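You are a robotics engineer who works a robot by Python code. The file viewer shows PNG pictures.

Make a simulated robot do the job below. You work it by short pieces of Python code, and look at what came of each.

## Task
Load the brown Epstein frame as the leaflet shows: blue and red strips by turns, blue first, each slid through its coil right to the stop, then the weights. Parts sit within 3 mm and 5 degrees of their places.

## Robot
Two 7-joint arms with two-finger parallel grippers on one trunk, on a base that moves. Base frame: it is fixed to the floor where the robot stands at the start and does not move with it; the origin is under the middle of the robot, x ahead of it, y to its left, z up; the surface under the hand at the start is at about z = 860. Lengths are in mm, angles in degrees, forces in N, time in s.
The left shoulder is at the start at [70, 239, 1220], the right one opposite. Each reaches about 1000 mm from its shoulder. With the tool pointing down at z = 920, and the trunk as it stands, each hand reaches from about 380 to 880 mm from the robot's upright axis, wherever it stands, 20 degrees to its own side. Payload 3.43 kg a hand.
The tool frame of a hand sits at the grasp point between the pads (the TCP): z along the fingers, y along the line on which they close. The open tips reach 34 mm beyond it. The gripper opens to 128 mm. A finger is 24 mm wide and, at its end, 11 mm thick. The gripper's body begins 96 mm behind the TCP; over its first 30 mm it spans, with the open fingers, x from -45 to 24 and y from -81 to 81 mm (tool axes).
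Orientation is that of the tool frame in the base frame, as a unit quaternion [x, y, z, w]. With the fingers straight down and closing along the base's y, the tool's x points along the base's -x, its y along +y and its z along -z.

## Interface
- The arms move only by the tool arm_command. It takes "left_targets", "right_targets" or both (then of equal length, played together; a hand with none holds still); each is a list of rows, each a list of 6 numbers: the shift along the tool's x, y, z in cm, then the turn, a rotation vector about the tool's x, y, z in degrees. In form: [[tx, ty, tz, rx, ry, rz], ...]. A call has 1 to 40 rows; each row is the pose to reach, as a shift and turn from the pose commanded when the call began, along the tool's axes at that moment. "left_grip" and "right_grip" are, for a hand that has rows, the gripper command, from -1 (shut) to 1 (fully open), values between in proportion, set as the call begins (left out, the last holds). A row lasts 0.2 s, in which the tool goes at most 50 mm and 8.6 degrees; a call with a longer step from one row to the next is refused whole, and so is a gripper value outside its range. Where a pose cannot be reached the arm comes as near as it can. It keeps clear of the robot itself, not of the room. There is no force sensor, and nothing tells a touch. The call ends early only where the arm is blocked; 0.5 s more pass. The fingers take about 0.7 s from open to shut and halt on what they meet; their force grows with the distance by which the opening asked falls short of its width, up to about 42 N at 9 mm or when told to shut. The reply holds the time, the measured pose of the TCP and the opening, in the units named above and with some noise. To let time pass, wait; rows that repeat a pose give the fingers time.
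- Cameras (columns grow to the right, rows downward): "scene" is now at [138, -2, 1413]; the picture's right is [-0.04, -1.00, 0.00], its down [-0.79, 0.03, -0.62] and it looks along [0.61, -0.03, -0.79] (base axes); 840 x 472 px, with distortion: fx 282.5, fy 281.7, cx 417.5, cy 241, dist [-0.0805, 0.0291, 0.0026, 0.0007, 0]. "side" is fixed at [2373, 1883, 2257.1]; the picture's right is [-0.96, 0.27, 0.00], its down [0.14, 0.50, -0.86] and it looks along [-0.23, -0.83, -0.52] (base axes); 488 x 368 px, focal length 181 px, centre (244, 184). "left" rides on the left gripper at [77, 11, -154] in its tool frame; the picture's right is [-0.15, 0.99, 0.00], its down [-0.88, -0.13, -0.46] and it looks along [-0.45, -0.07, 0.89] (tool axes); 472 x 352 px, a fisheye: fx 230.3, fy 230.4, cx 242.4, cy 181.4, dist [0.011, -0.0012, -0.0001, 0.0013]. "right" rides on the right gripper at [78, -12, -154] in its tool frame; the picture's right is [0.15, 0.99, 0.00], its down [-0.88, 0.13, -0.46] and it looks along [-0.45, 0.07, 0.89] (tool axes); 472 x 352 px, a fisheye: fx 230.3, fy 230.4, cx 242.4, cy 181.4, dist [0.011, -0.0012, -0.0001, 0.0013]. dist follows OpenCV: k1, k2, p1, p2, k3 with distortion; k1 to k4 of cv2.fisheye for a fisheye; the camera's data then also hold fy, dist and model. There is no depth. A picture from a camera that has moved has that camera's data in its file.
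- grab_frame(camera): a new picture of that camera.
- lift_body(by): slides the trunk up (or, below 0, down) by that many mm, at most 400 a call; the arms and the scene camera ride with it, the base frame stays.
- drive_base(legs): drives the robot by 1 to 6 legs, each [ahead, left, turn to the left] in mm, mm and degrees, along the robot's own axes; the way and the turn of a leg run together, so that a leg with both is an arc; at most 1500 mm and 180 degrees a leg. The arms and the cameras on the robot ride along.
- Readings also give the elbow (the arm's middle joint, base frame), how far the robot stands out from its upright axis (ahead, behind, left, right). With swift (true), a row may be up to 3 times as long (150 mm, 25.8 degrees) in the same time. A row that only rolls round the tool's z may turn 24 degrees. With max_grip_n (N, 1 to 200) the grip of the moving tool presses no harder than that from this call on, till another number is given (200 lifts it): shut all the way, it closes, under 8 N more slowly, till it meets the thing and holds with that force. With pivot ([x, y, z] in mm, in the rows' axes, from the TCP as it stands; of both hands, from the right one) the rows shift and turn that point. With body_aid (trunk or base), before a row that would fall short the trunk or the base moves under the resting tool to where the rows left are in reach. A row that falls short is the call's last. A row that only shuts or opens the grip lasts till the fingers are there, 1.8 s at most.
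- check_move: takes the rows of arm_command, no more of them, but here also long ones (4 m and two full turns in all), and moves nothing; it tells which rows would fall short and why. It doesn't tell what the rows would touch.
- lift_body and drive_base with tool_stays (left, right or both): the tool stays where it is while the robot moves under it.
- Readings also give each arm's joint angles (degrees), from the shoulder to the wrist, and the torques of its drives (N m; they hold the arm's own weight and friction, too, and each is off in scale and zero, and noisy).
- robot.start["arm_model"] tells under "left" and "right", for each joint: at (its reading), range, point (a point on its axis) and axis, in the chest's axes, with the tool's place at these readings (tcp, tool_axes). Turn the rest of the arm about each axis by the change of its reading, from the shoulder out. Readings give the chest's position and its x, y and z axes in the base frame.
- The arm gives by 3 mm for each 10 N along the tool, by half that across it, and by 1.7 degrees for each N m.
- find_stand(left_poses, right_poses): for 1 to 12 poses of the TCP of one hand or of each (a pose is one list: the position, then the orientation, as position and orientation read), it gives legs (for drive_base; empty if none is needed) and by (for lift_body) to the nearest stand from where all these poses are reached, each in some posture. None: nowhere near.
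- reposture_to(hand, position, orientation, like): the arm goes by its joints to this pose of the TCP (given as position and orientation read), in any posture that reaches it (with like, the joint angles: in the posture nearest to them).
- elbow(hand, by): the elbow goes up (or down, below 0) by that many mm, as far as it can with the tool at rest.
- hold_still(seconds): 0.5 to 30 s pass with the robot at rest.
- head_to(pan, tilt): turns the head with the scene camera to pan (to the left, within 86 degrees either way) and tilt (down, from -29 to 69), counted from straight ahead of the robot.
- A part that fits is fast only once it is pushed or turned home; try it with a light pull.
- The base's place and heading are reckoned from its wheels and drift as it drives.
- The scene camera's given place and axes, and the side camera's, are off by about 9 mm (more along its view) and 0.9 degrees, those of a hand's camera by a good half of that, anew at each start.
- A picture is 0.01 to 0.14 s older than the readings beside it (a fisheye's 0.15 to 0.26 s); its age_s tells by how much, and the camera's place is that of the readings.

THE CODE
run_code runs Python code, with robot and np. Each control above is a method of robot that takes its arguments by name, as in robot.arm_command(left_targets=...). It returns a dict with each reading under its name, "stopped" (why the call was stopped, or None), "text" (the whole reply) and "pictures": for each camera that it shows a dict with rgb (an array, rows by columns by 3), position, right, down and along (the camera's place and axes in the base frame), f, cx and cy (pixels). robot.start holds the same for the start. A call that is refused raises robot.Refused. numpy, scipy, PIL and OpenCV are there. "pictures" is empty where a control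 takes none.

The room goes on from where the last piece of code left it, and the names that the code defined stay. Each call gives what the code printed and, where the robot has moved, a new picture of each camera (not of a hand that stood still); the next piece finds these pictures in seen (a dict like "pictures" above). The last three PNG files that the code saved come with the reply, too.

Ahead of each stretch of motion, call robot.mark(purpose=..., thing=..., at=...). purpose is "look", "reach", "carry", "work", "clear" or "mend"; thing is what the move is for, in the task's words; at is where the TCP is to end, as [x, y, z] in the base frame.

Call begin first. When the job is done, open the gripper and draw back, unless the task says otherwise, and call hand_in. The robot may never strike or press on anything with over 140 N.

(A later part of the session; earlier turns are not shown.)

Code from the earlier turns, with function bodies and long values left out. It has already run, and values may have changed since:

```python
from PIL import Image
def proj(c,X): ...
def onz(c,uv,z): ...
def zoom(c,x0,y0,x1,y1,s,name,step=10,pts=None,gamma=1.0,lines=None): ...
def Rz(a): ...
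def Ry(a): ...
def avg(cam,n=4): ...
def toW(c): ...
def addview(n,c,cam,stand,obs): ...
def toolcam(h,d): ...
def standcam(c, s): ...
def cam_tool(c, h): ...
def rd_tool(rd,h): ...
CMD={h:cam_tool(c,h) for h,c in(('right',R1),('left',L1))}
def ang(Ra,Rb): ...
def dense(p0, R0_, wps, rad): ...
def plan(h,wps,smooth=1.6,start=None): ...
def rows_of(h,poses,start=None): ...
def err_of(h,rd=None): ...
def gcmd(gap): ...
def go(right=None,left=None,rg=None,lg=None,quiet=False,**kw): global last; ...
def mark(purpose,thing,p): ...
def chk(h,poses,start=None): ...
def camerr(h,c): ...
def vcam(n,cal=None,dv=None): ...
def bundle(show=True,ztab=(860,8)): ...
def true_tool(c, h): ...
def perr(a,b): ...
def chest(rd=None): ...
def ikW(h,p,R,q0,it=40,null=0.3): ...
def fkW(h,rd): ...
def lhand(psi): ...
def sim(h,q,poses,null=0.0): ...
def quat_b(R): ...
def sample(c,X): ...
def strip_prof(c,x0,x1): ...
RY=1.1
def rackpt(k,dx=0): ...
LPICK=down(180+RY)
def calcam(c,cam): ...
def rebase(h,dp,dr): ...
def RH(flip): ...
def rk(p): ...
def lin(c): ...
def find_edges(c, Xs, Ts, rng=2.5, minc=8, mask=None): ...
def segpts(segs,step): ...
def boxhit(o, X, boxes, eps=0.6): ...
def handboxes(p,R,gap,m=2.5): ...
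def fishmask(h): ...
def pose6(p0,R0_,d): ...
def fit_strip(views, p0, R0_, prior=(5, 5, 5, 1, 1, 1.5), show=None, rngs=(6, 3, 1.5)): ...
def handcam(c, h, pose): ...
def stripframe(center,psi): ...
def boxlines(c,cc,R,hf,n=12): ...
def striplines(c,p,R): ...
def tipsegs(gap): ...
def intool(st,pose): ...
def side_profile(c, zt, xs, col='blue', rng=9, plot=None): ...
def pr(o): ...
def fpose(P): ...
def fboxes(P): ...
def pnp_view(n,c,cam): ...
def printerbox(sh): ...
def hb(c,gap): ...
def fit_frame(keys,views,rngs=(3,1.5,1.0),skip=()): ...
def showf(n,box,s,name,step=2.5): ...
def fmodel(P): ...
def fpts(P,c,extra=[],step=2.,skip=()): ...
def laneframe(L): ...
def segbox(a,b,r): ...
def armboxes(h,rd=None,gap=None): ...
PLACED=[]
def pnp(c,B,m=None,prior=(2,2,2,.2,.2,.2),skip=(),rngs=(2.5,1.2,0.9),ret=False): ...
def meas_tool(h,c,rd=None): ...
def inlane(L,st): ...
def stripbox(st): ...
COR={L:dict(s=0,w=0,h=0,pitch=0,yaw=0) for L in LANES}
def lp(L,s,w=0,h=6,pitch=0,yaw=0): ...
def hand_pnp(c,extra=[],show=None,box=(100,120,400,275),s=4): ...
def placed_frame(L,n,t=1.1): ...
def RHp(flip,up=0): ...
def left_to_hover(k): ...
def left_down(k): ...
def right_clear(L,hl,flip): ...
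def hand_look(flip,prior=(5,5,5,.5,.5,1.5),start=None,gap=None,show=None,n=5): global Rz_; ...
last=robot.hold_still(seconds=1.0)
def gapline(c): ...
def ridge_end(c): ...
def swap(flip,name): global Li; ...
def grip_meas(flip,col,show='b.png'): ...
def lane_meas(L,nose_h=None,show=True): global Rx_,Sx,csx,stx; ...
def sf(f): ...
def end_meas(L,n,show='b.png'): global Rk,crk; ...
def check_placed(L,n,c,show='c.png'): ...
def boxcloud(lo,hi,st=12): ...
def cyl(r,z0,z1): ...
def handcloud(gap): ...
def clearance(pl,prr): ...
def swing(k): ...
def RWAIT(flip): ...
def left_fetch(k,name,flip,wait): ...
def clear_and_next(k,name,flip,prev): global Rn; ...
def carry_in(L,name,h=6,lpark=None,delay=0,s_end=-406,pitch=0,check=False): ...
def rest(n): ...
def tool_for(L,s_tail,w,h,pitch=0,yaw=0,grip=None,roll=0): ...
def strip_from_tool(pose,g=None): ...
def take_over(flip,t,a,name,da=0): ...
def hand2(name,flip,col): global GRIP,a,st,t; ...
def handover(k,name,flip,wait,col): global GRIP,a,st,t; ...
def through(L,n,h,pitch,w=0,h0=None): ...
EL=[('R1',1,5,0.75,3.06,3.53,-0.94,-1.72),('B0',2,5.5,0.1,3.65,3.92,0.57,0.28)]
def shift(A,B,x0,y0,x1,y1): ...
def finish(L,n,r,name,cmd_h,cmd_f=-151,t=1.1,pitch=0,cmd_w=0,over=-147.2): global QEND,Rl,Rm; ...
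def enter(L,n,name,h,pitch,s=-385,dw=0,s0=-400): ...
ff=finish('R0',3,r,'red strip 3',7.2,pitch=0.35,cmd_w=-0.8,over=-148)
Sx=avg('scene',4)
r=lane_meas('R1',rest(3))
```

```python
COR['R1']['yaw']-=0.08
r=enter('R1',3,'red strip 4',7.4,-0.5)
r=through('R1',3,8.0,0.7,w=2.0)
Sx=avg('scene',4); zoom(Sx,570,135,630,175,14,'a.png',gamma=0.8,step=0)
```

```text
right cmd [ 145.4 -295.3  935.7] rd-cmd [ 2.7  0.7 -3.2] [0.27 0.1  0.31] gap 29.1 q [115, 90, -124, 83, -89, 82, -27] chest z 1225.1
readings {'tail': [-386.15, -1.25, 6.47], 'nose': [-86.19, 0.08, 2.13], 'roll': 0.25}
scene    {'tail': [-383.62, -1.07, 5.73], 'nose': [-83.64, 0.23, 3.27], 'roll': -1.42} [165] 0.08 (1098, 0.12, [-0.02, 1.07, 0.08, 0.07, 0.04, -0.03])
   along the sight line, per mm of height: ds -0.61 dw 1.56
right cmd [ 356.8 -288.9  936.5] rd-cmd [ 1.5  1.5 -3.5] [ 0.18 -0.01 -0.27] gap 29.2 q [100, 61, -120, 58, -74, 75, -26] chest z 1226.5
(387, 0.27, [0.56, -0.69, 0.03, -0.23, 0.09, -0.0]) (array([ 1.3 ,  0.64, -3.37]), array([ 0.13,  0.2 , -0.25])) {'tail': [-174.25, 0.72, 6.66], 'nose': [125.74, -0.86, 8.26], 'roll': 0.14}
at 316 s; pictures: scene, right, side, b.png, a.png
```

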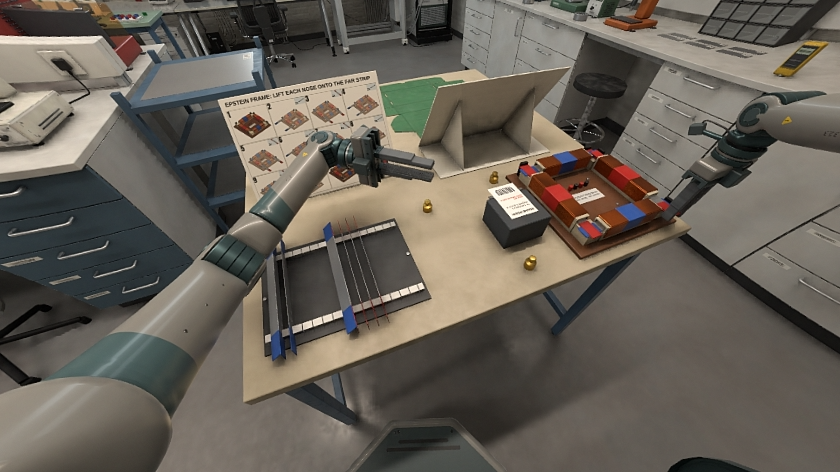

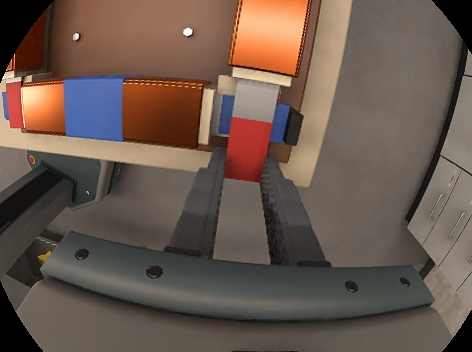

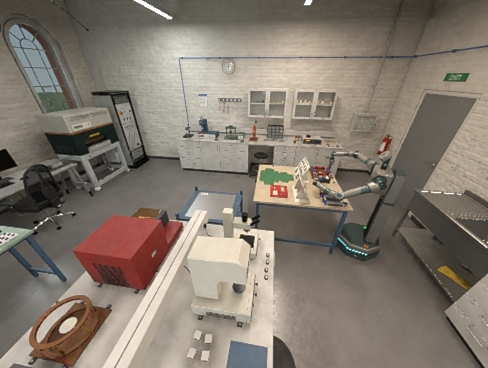

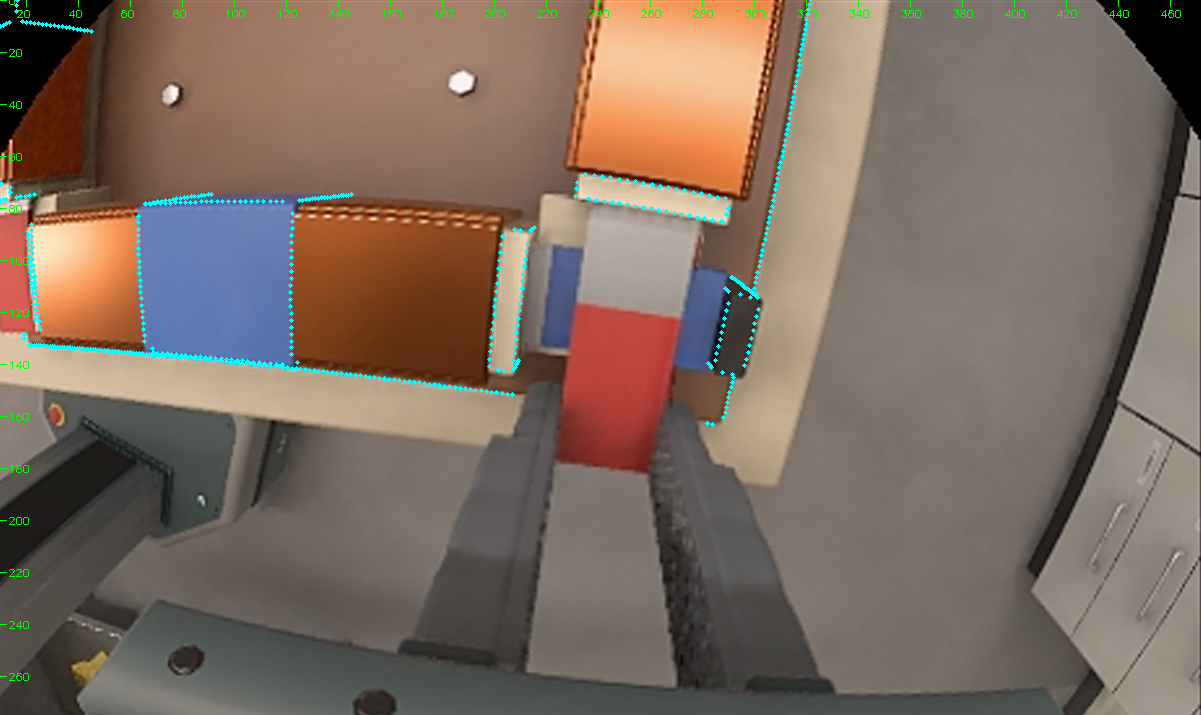

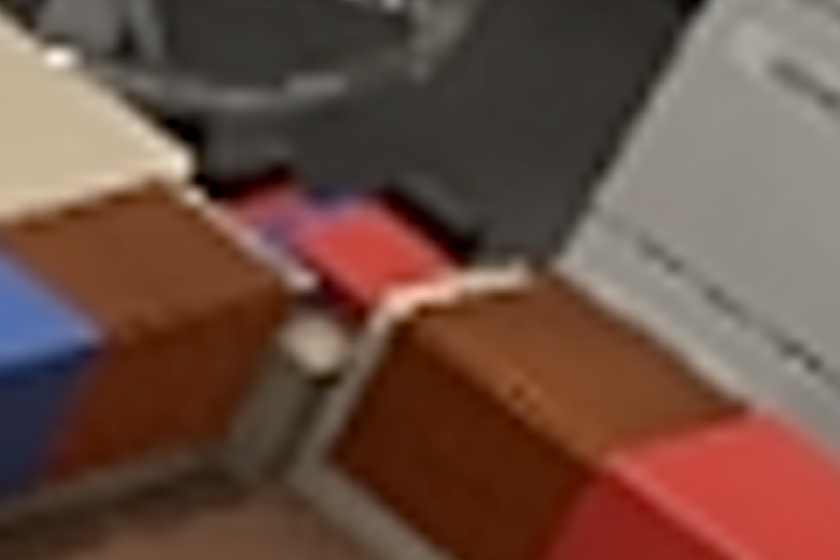

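```python
EL.append(('R1',3,8.0,0.7,6.66,8.26,0.72-2,-0.86-2))
ff=finish('R1',3,r,'red strip 4',8.0,pitch=0.35,cmd_w=2.0,over=-147.8)
Sx=avg('scene',4); zoom(Sx,570,135,630,175,14,'a.png',gamma=0.8,step=0)
assert -150.7<ff<-148
mark('clear','red strip 4',QEND(-160,100)[0])
go(right=plan('right',[(*QEND(-157),8),(*QEND(-162,100),30)],1.3),rg=52,quiet=True)
Rn=avg('right',4); Rn['mt']=meas_tool('right',Rn); Rn['gap']=last['right_finger_gap']
st=check_placed('R1',3,Rn); PLACED.append(stripbox(placed_frame('R1',3)))
COR['R1']['w']+=1.0
print(LPICK.round(3), rackpt(0),rackpt(15))
```

```text
ds -1.27 dw 1.28 hl 6.19
right cmd [ 361.4 -289.5  934.7] rd-cmd [-1.7 -0.4 -1.5] [ 0.31  0.14 -0.14] gap 4.0 q [99, 60, -118, 56, -74, 76, -28] chest z 1226.6
[21.65, -8.29, 8.49, -2.3, 0.15, -1.25, 0.02]
finger front at s = -149.26 (403, 0.32)
placed R1 3 {'tail': [-149.84, -1.57, 3.85], 'nose': [150.16, -1.48, 3.85], 'roll': -0.0} [61] 0.1 (593, 0.15)
[[ 1.     0.019  0.   ]
 [ 0.019 -1.     0.   ]
 [ 0.     0.    -1.   ]] [507.7 404.9   0. ] [501.65280564 719.84194932   0.        ]
at 323 s; pictures: scene, right, side, a.png, c.png
```

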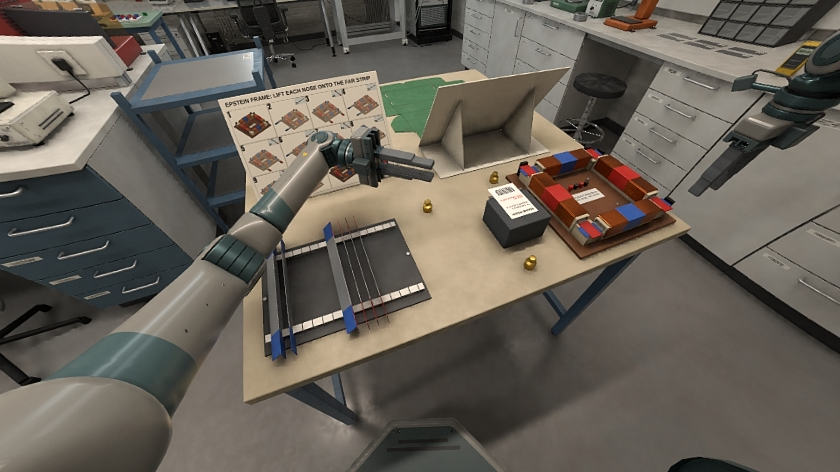

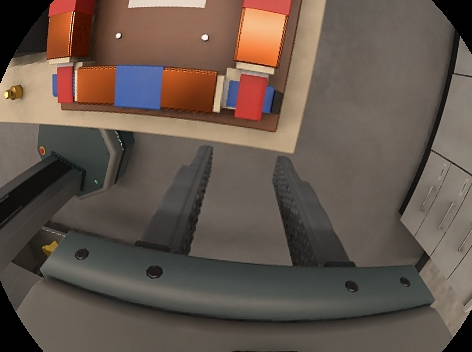

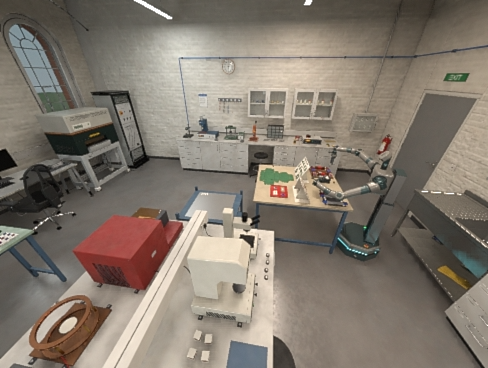

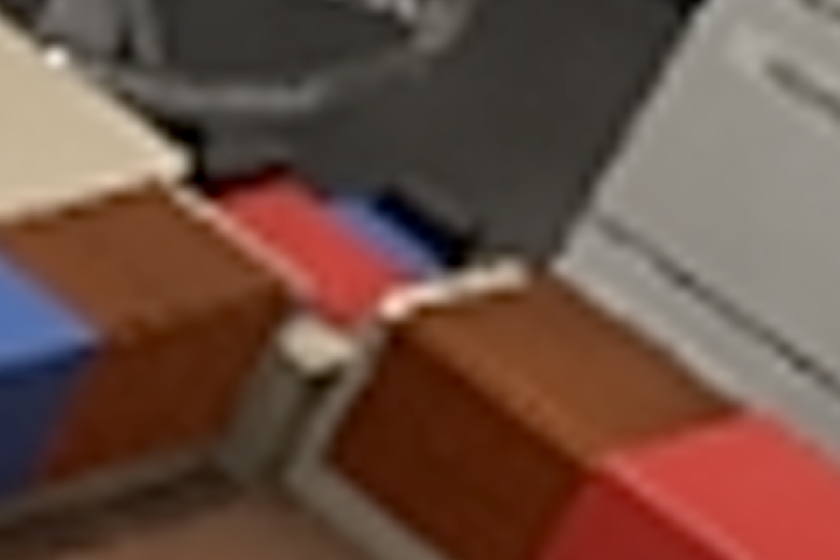

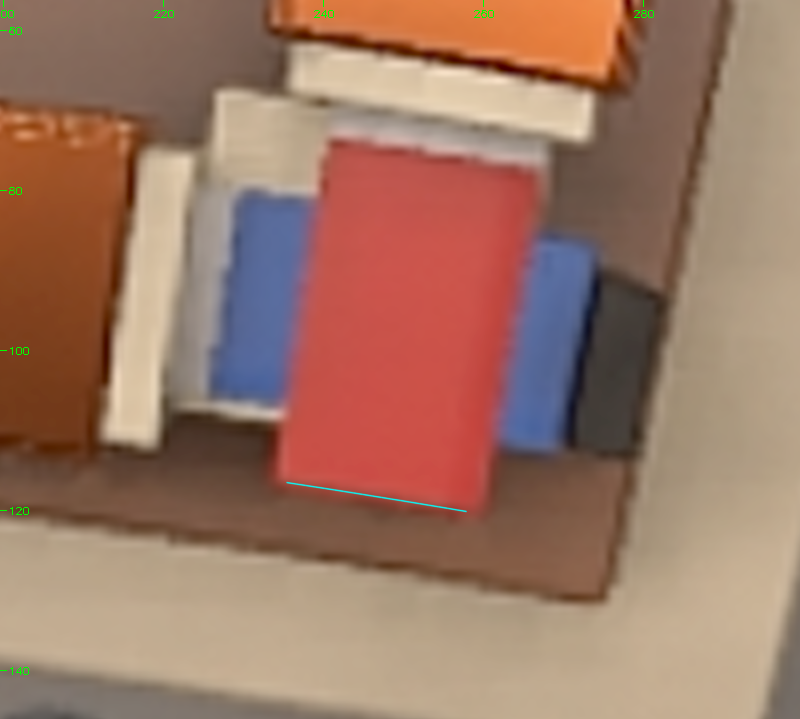

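```python
Sx=avg('scene',8); cs=calcam(Sx,'scene')
def rl(k,dx,dy,z): return rackpt(k,dx)+Rz(RY)@[0,dy,0]+[0,0,z]
L_=[]
for k in [4,5,6,7,13,14]:
    L_.append(proj(cs,np.array([rl(k,-150,0,864.5),rl(k,-150,0,894.5),rl(k,150,0,894.5),rl(k,150,0,864.5)])))
for k in [8,15]:
    L_.append(proj(cs,np.array([rl(k,-150,0,873),rl(k,-150,-21.5,894.5),rl(k,150,-21.5,894.5),rl(k,150,0,873),rl(k,-150,0,873)])))
a=zoom(Sx,255,205,400,372,6,None,gamma=0.7,lines=L_,step=20); b=zoom(Sx,255,205,400,372,6,None,gamma=0.7,step=0)
Image.fromarray(np.hstack([a,b])).save('a.png')
for k in [8,15]:
  for dx in [-175,-165,165,175]:
    print(k,dx,end=' '); chk('left',plan('left',[(rl(k,0,0,980),LPICK,50),(rl(k,dx,0,980),LPICK,50),(rl(k,dx,0,905),LPICK,50)],1)[::2])
```

```text
8 -175 left hand would fall short: row 9, 10 (row 9: joint 4 at its end (1 is at the shoulder); short by 29.0 mm and 0.0 degrees; the last pose is in reach with the trunk moved by 50.0 mm; with body_aid the robot looks for a place from which the rows are in reach)
8 -165 left hand would fall short: row 9, 10 (row 9: joint 4 at its end (1 is at the shoulder); short by 19.0 mm and 0.0 degrees; the last pose is in reach with the trunk moved by 50.0 mm; with body_aid the robot looks for a place from which the rows are in reach)
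8 165 every row is in reach
8 175 every row is in reach
15 -175 left hand would fall short: row 8, 9, 10 (row 8: joint 4 at its end (1 is at the shoulder); short by 5.0 mm and 0.0 degrees; the last pose is in reach with the trunk moved by 150.0 mm; with body_aid the robot looks for a place from which the rows are in reach)
15 -165 left hand would fall short: row 9, 10 (row 9: joint 4 at its end (1 is at the shoulder); short by 83.0 mm and 0.0 degrees; the last pose is in reach with the trunk moved by 150.0 mm; with body_aid the robot looks for a place from which the rows are in reach)
15 165 every row is in reach
15 175 every row is in reach
at 323 s; pictures: scene, side, a.png
```

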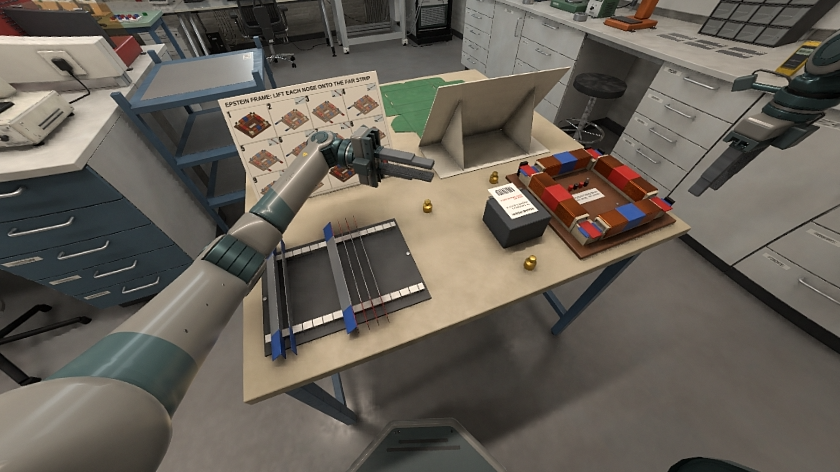

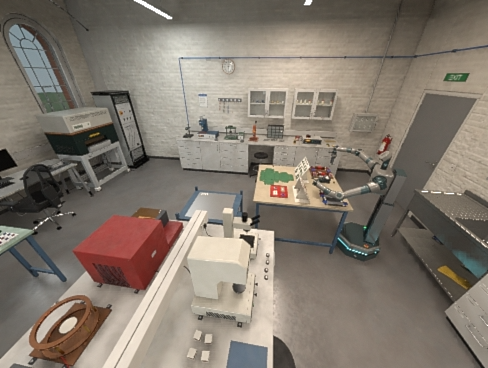

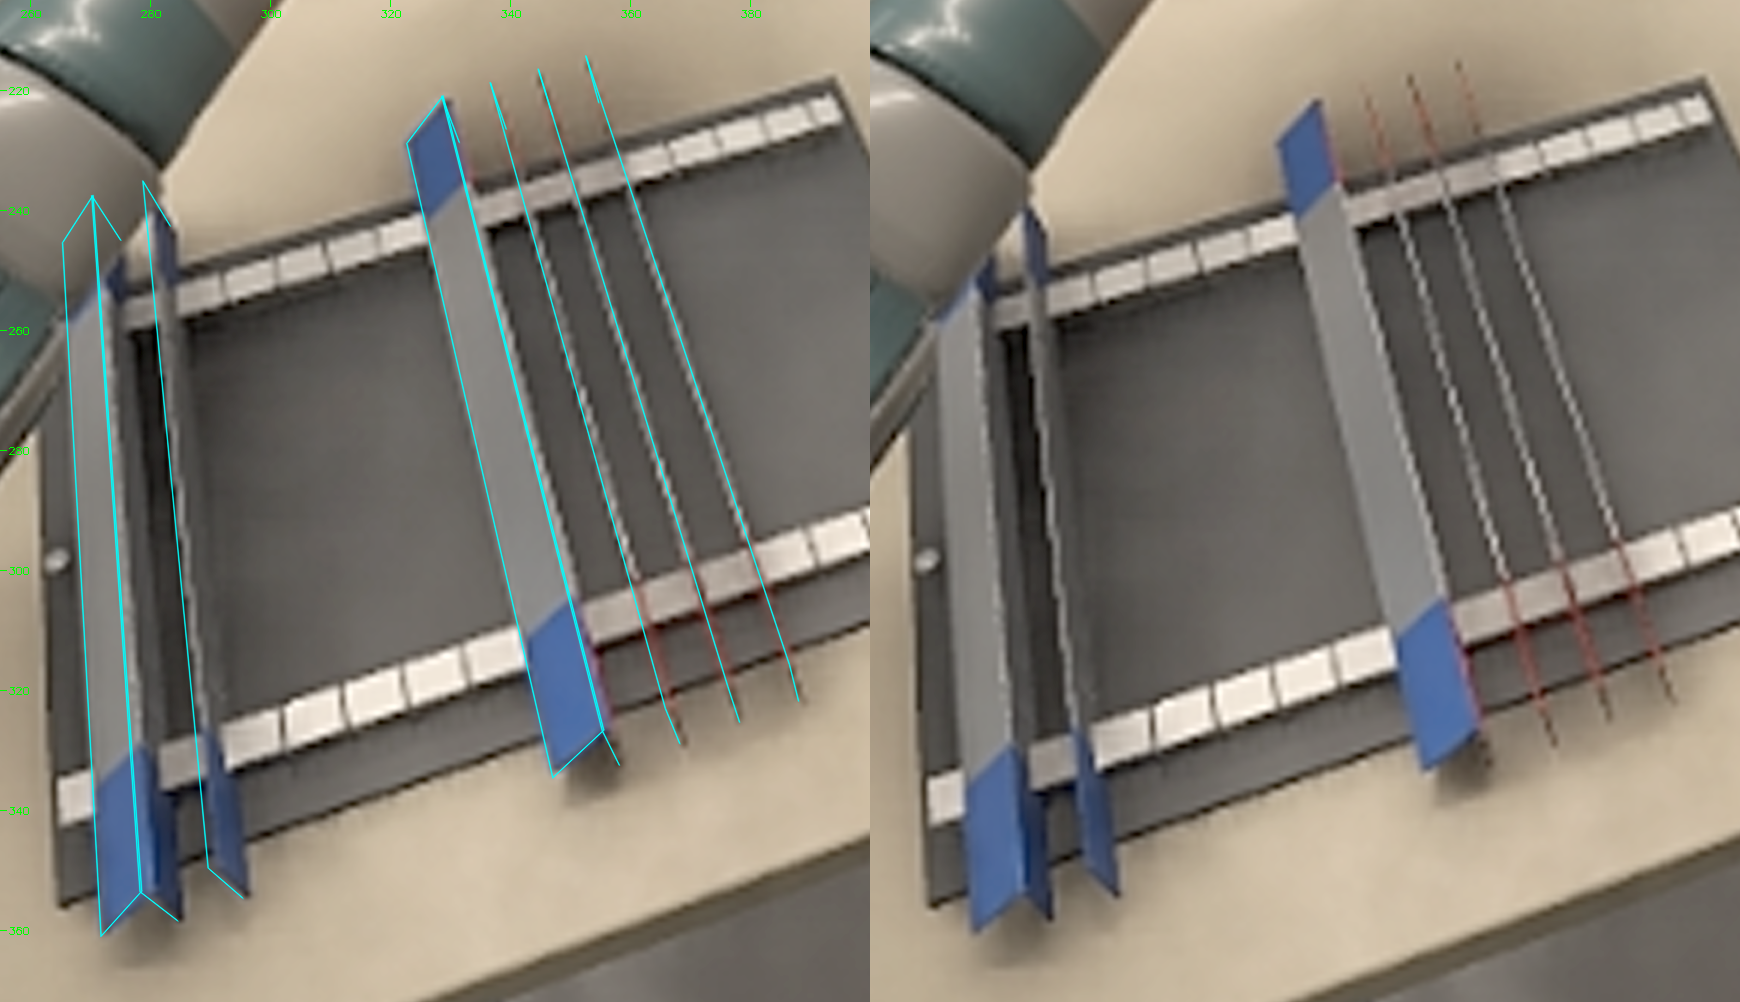

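```python
def Lp(th): return Rz(RY)@Ry(th)@Rz(-RY)@LPICK
print(Lp(20)[:,2])
for k in [8,15]:
  for th in [10,20,30,40]:
    R=Lp(th); tip=rl(k,-170,-2,876); p=tip-34*R[:,2]
    print(k,th,p.round(0),end=' '); chk('left',plan('left',[(rl(k,-60,0,1000),LPICK,50),(p+[0,0,50],R,50),(p,R,50)],1)[1::2]+[(p,R)])
print(robot.start['arm_model']['left'])
L_=[proj(cs,np.array([rl(-0.5,d,0,874),rl(15.5,d,0,874)])) for d in [-113,-97,97,113]]
zoom(Sx,255,205,440,372,6,'a.png',gamma=0.7,lines=L_,step=20)
```

```text
[-0.34195711 -0.00656591 -0.93969262]
8 10 [340. 568. 909.] every row is in reach
8 20 [346. 568. 908.] every row is in reach
8 30 [352. 568. 905.] every row is in reach
8 40 [356. 568. 902.] every row is in reach
15 10 [338. 715. 909.] left hand would fall short: row 7, 8, 9 (row 7: joint 4 at its end (1 is at the shoulder); short by 10.0 mm and 1.0 degrees; the last pose is in reach with the trunk moved by 100.0 mm; with body_aid the robot looks for a place from which the rows are in reach)
15 20 [343. 715. 908.] every row is in reach
15 30 [349. 715. 905.] every row is in reach
15 40 [354. 715. 902.] every row is in reach
{'at': [-16.97, 115.91, 37.47, 117.23, -59.71, 93.78, -139.43], 'range': [[-66.0, 170.0], [-23.0, 147.0], [-147.0, 147.0], [2.0, 144.0], [-164.0, 164.0], [-115.0, 115.0], [-172.0, 172.0]], 'point': [[65.8, 161.8, 0.8], [65.8, 237.9, 0.9], [82.0, 353.5, 54.8], [149.8, 614.4, 190.2], [248.8, 566.7, 214.3], [422.4, 418.4, 230.3], [422.8, 418.5, 175.3]], 'axis': [[0.0, -1.0, -0.0012], [0.9575, 0.0004, -0.2886], [-0.1261, -0.899, -0.4194], [0.3764, 0.3479, -0.8587], [-0.7584, 0.648, -0.0699], [0.6493, 0.7605, 0.0054], [-0.0065, -0.0015, 1.0]], 'slides': [False, False, False, False, False, False, False], 'tcp': [424.0, 418.7, -5.7], 'tool_axes': [[-1.0, -0.0014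, -0.0065], [-0.0014, 1.0, 0.0015], [0.0065, 0.0015, -1.0]]}
at 323 s; pictures: scene, side, a.png
```

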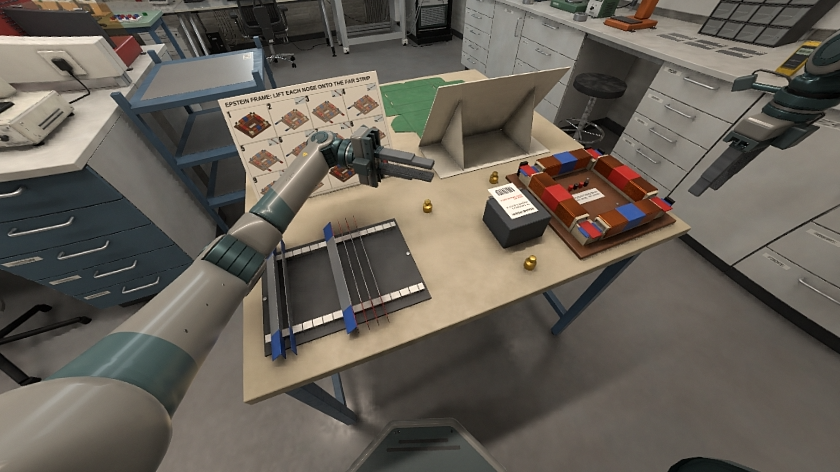

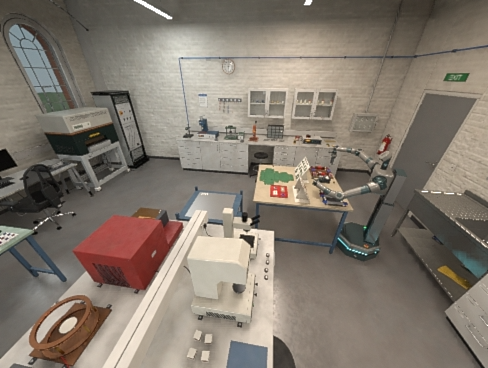

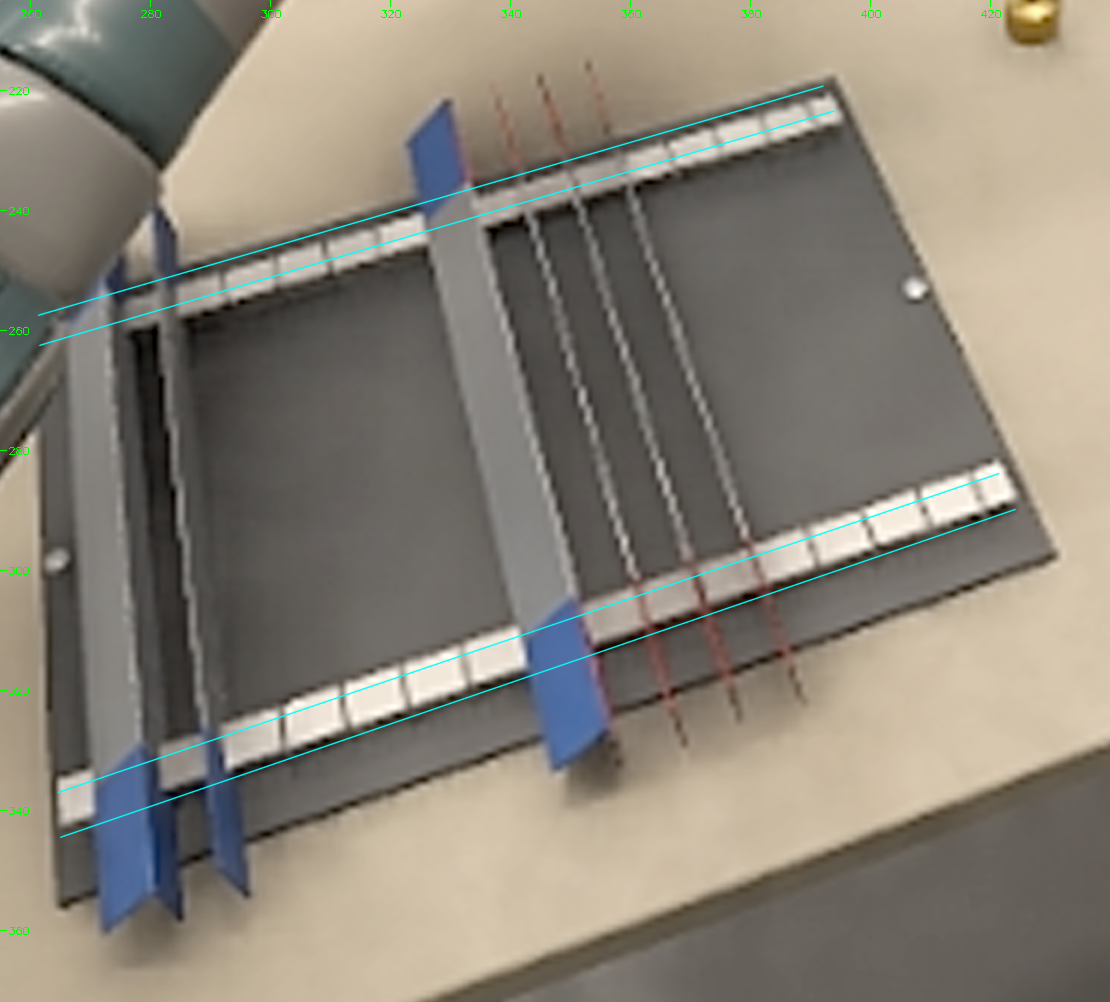

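```python
RP=Lp(22)
def pushpose(k,dx,up=0): return rl(k,dx,-2.5,877)-(34+up)*RP[:,2],RP
p1=plan('left',[(rl(8,-60,0,985),Lp(5),40),(*pushpose(8,-178,55),28)],1.8)
p2=plan('left',[(*pushpose(8,-178),12)],1.4,start=p1[-1])
chk('left',p1+p2)
r2=plan('right',[RHp(0,45)],1.6); print(len(p1),len(p2),len(r2))
mark('mend','slipped blue strip, slide it lengthwise',pushpose(8,-135)[0])
pl=p1+p2; n_=max(len(pl),len(r2)+4); rr=[CMD['right']]*(n_-len(r2))+r2; pl=pl+[pl[-1]]*(n_-len(pl))
print([round(float(np.linalg.norm(a_[0]-b_[0]))) for a_,b_ in zip(pl,rr)])
go(left=pl,right=rr,lg=0)
Ra=avg('right',4); La=avg('left',4)
zoom(Ra,250,0,472,200,5,'a.png',gamma=0.7,step=0); zoom(La,130,0,360,250,4,'b.png',gamma=0.7,step=0)
```

```text
every row is in reach
18 6 20
[676, 686, 700, 714, 718, 703, 684, 665, 647, 629, 611, 594, 577, 553, 521, 488, 457, 427, 398, 373, 350, 331, 318, 315]
right cmd [ 415.7  341.7 1114. ] rd-cmd [-0.1 -1.1 -3. ] [ 0.21 -0.14 -0.02] gap 52.7 q [114, 25, -99, 116, -70, 82, -70] chest z 1225.7
left cmd [339.3 567.2 908.5] rd-cmd [ 1.  -0.8  1.2] [ 0.08 -0.07  0.05] gap 0.3 q [66, 41, -79, 134, -86, 91, 111] chest z 1225.7
at 329 s; pictures: scene, right, left, side, a.png, b.png
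```

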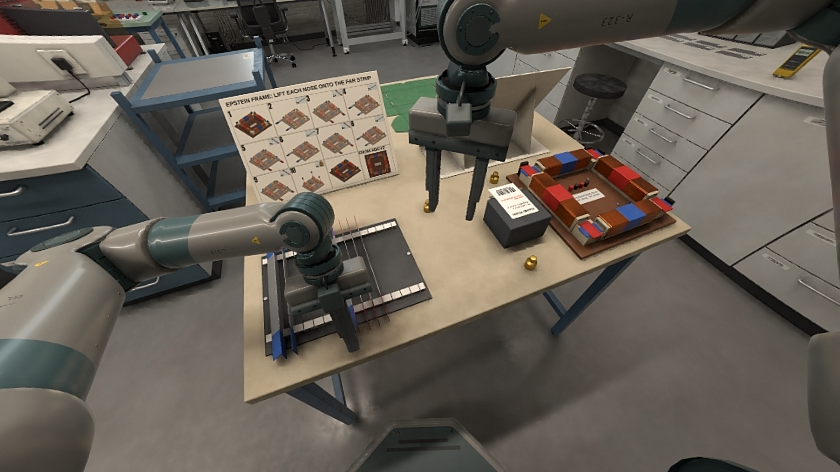

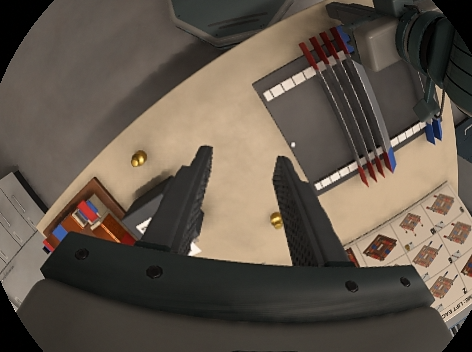

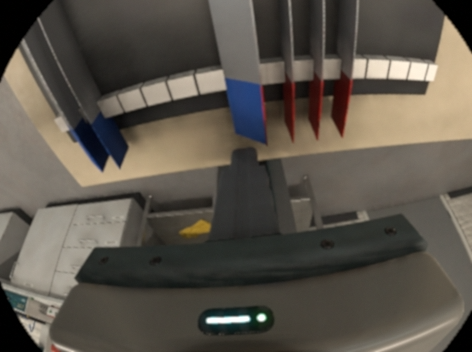

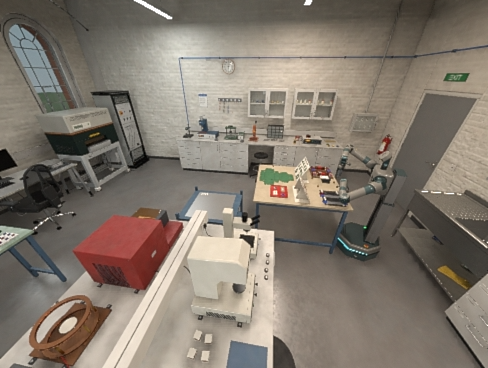

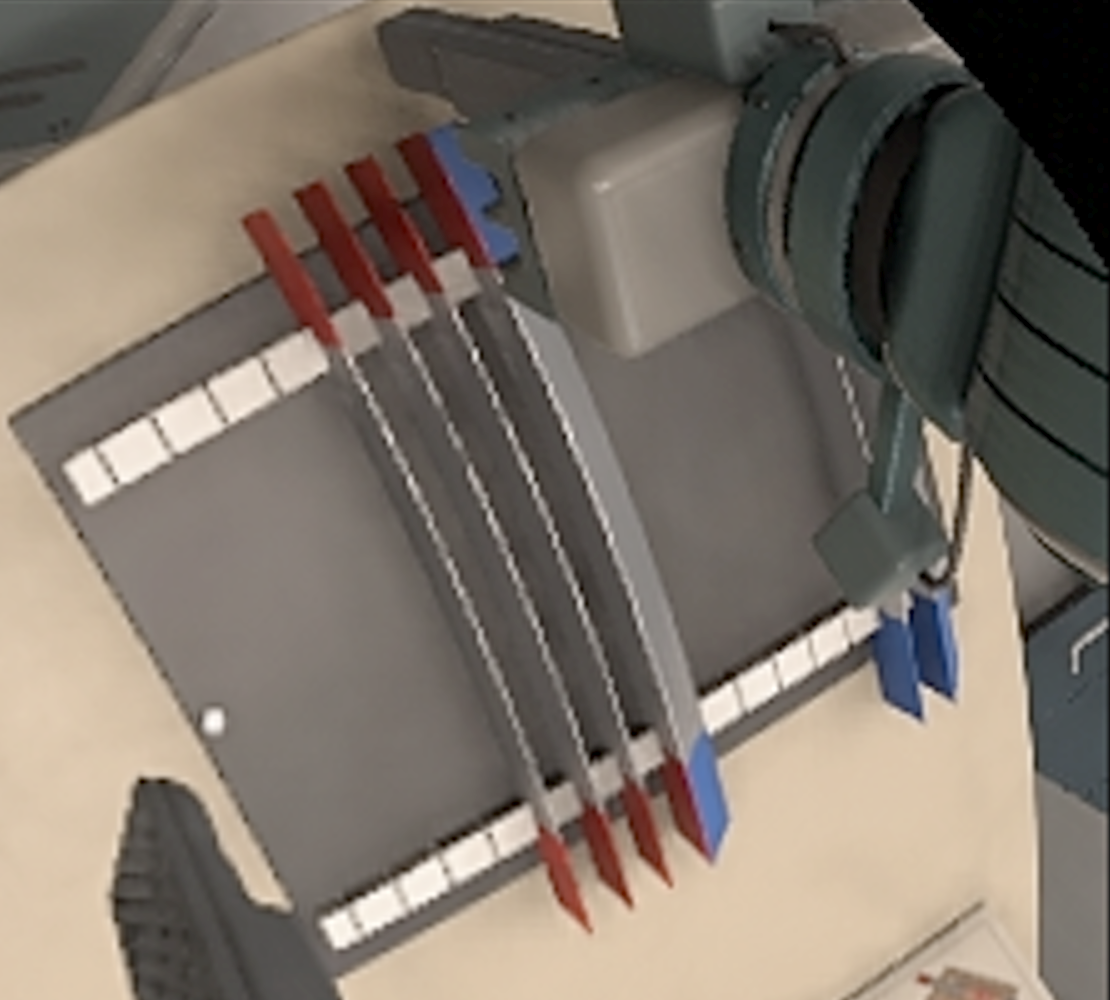

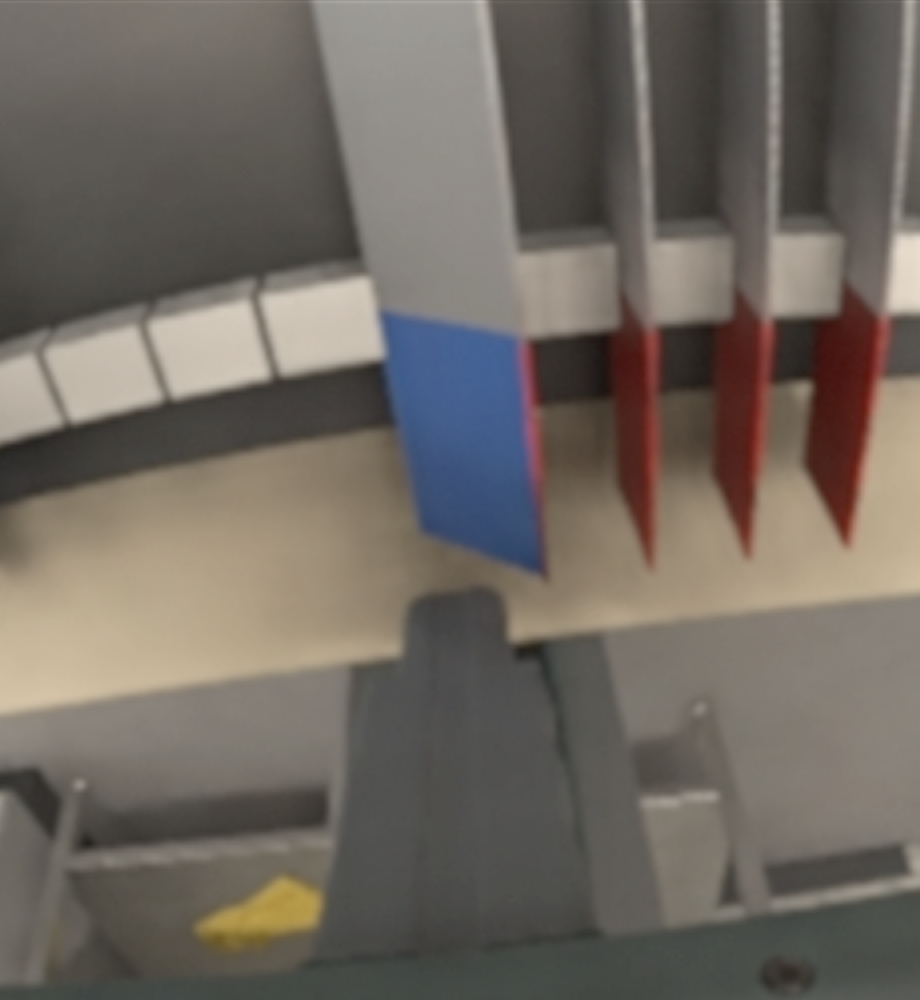

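```python
go(left=plan('left',[(*pushpose(8,-168),8),(*pushpose(8,-136),5)],1.3))
Ra=avg('right',4); La=avg('left',4); print(last['left_joint torques'])
zoom(Ra,300,110,440,200,8,'a.png',gamma=0.7,step=0); zoom(La,130,0,360,250,4,'b.png',gamma=0.7,step=0)
```

```text
left cmd [381.3 568.  908.5] rd-cmd [ 0.3 -0.6  0.1] [ 0.16 -0.05 -0.08] gap 0.3 q [66, 42, -78, 127, -85, 92, 103] chest z 1225.7
[26.83, 4.38, 7.0, 1.62, -0.31, 0.11, -0.04]
at 331 s; pictures: scene, left, side, a.png, b.png
```

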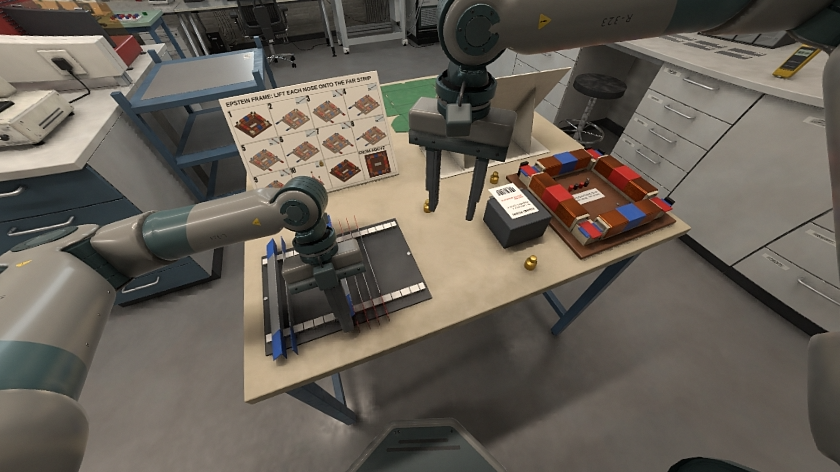

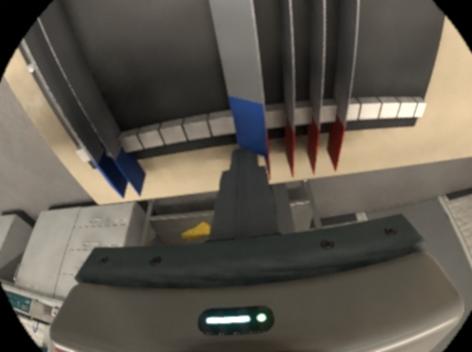

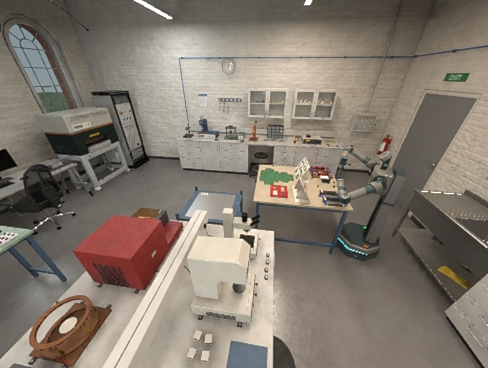

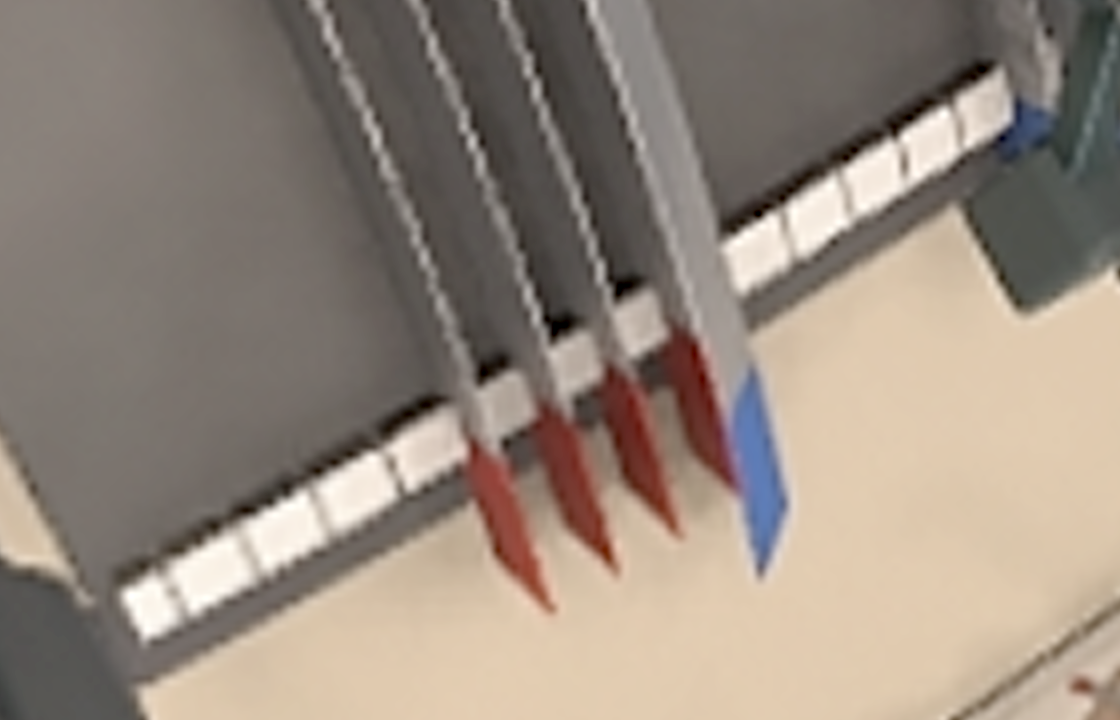

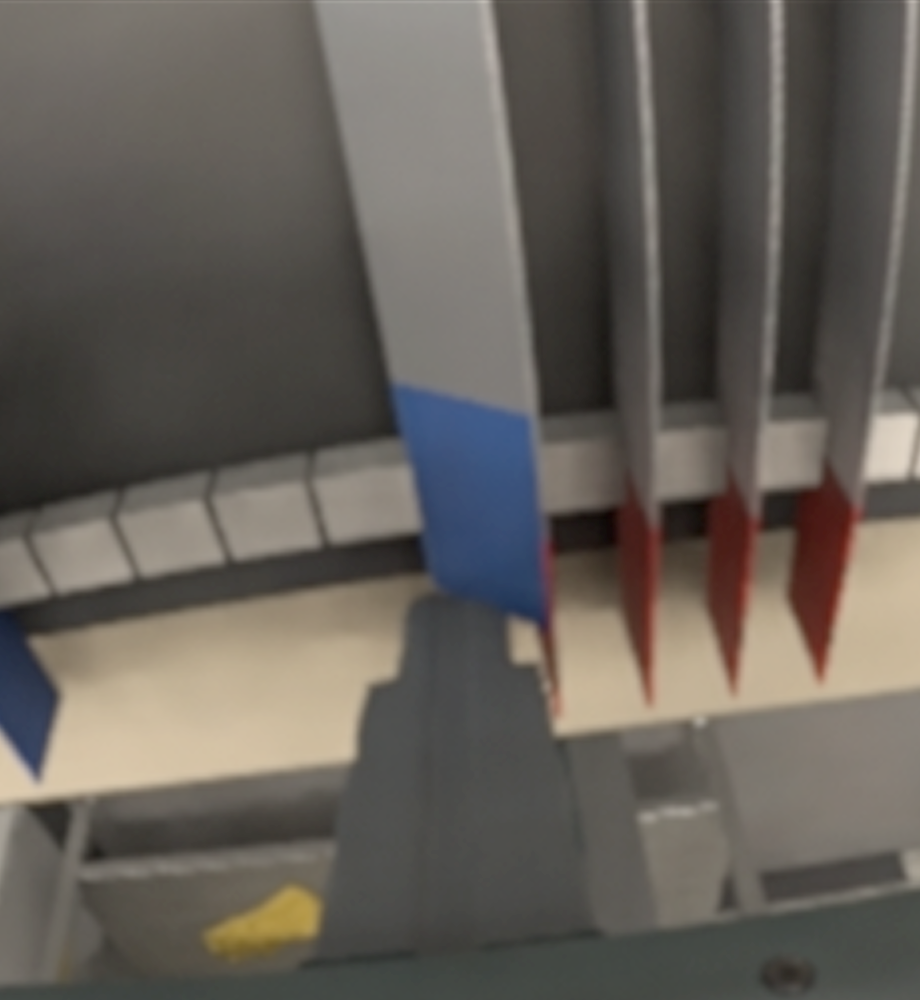

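```python
cr=handcam(Ra,'right',CMD['right'])
for nm,u,z in [('a upper',(300+762/8,110+578/8),894.5),('a lower',(300+789/8,110+510/8),873),('red6 top',(300+682/8,110+538/8),894.5),('red5 top',(300+618/8,110+575/8),894.5)]:
    print(nm,(Rz(-RY)@(onz(cr,np.array([u])-0.5,z)[0]-rackpt(8))).round(1))
p1=plan('left',[(*pushpose(8,-141,4),6),(*pushpose(8,-150,45),16),(*pushpose(15,-178,45),30),(*pushpose(15,-178),12)],1.4)
chk('left',p1)
mark('mend','second slipped blue strip, slide it lengthwise',pushpose(15,-136)[0])
go(left=p1)
La=avg('left',4); zoom(La,130,0,360,250,4,'b.png',gamma=0.7,step=0)
```

```text
a upper [172.1 -21.6 894.5]
a lower [175.5   1.8 873. ]
red6 top [145.9 -41.7 894.5]
red5 top [145.5 -61.9 894.5]
every row is in reach
left cmd [336.5 714.2 908.5] rd-cmd [-0.1 -1.9  0.2] [0.05 0.03 0.05] gap 0.3 q [60, 66, -76, 142, -86, 90, 94] chest z 1226.9
at 335 s; pictures: scene, left, side, b.png
```

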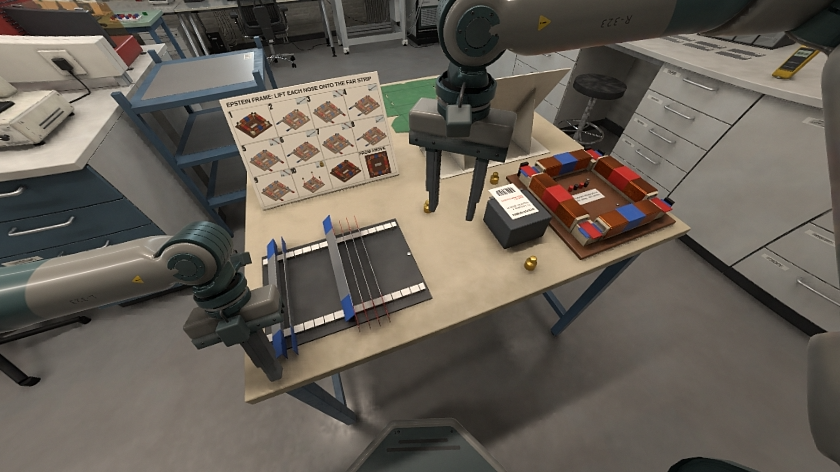

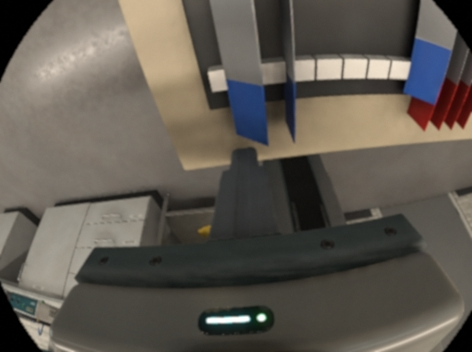

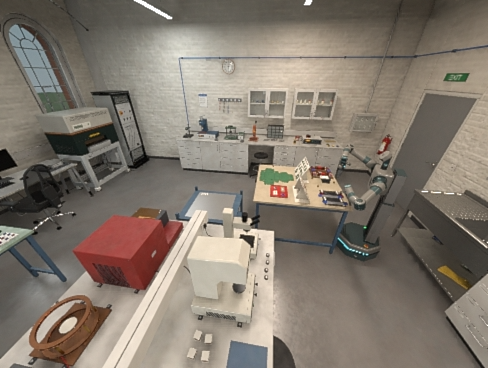

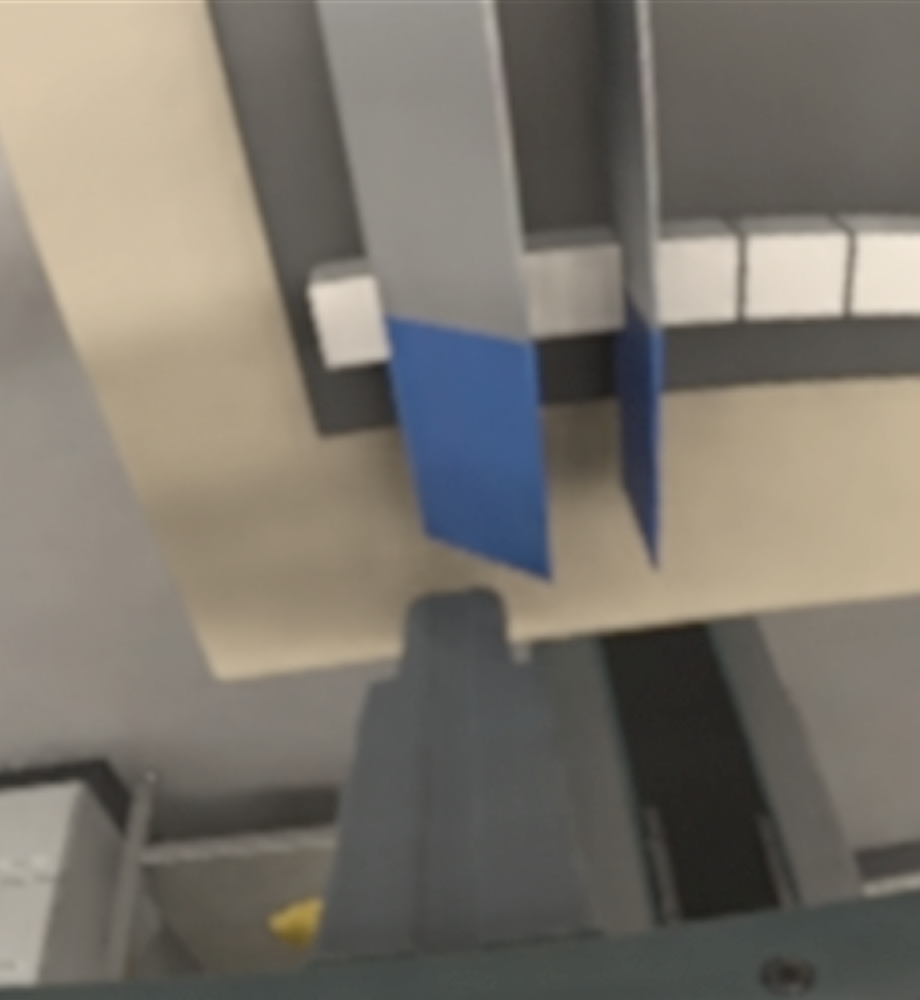

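```python
def rpose(k,dx,dy,tipz): return rl(k,dx,dy,tipz+34),LPICK
go(left=plan('left',[(*pushpose(15,-168),8),(*pushpose(15,-133),5)],1.3),quiet=True)
p1=plan('left',[(*pushpose(15,-138,4),6),(*pushpose(15,-140,50),16),(*rpose(15,171,-10,935),36),(*rpose(15,171,-10,908),12)],1.5)
chk('left',p1)
go(left=p1[:4],quiet=True)
mark('mend','slipped blue strip, set it upright',rpose(15,171,0,880)[0])
go(left=p1[4:],lg=34)
La=avg('left',4); zoom(La,150,60,350,250,5,'b.png',gamma=0.7,step=20)
Ra=avg('right',4); zoom(Ra,340,60,472,200,8,'a.png',gamma=0.7,step=0)
```

```text
every row is in reach
left cmd [672.8 713.1 942. ] rd-cmd [ 1.1 -0.5  2.5] [ 0.03 -0.11  0.03] gap 33.8 q [73, 55, -72, 98, -99, 95, 61] chest z 1227.8
at 341 s; pictures: scene, left, side, b.png, a.png
```

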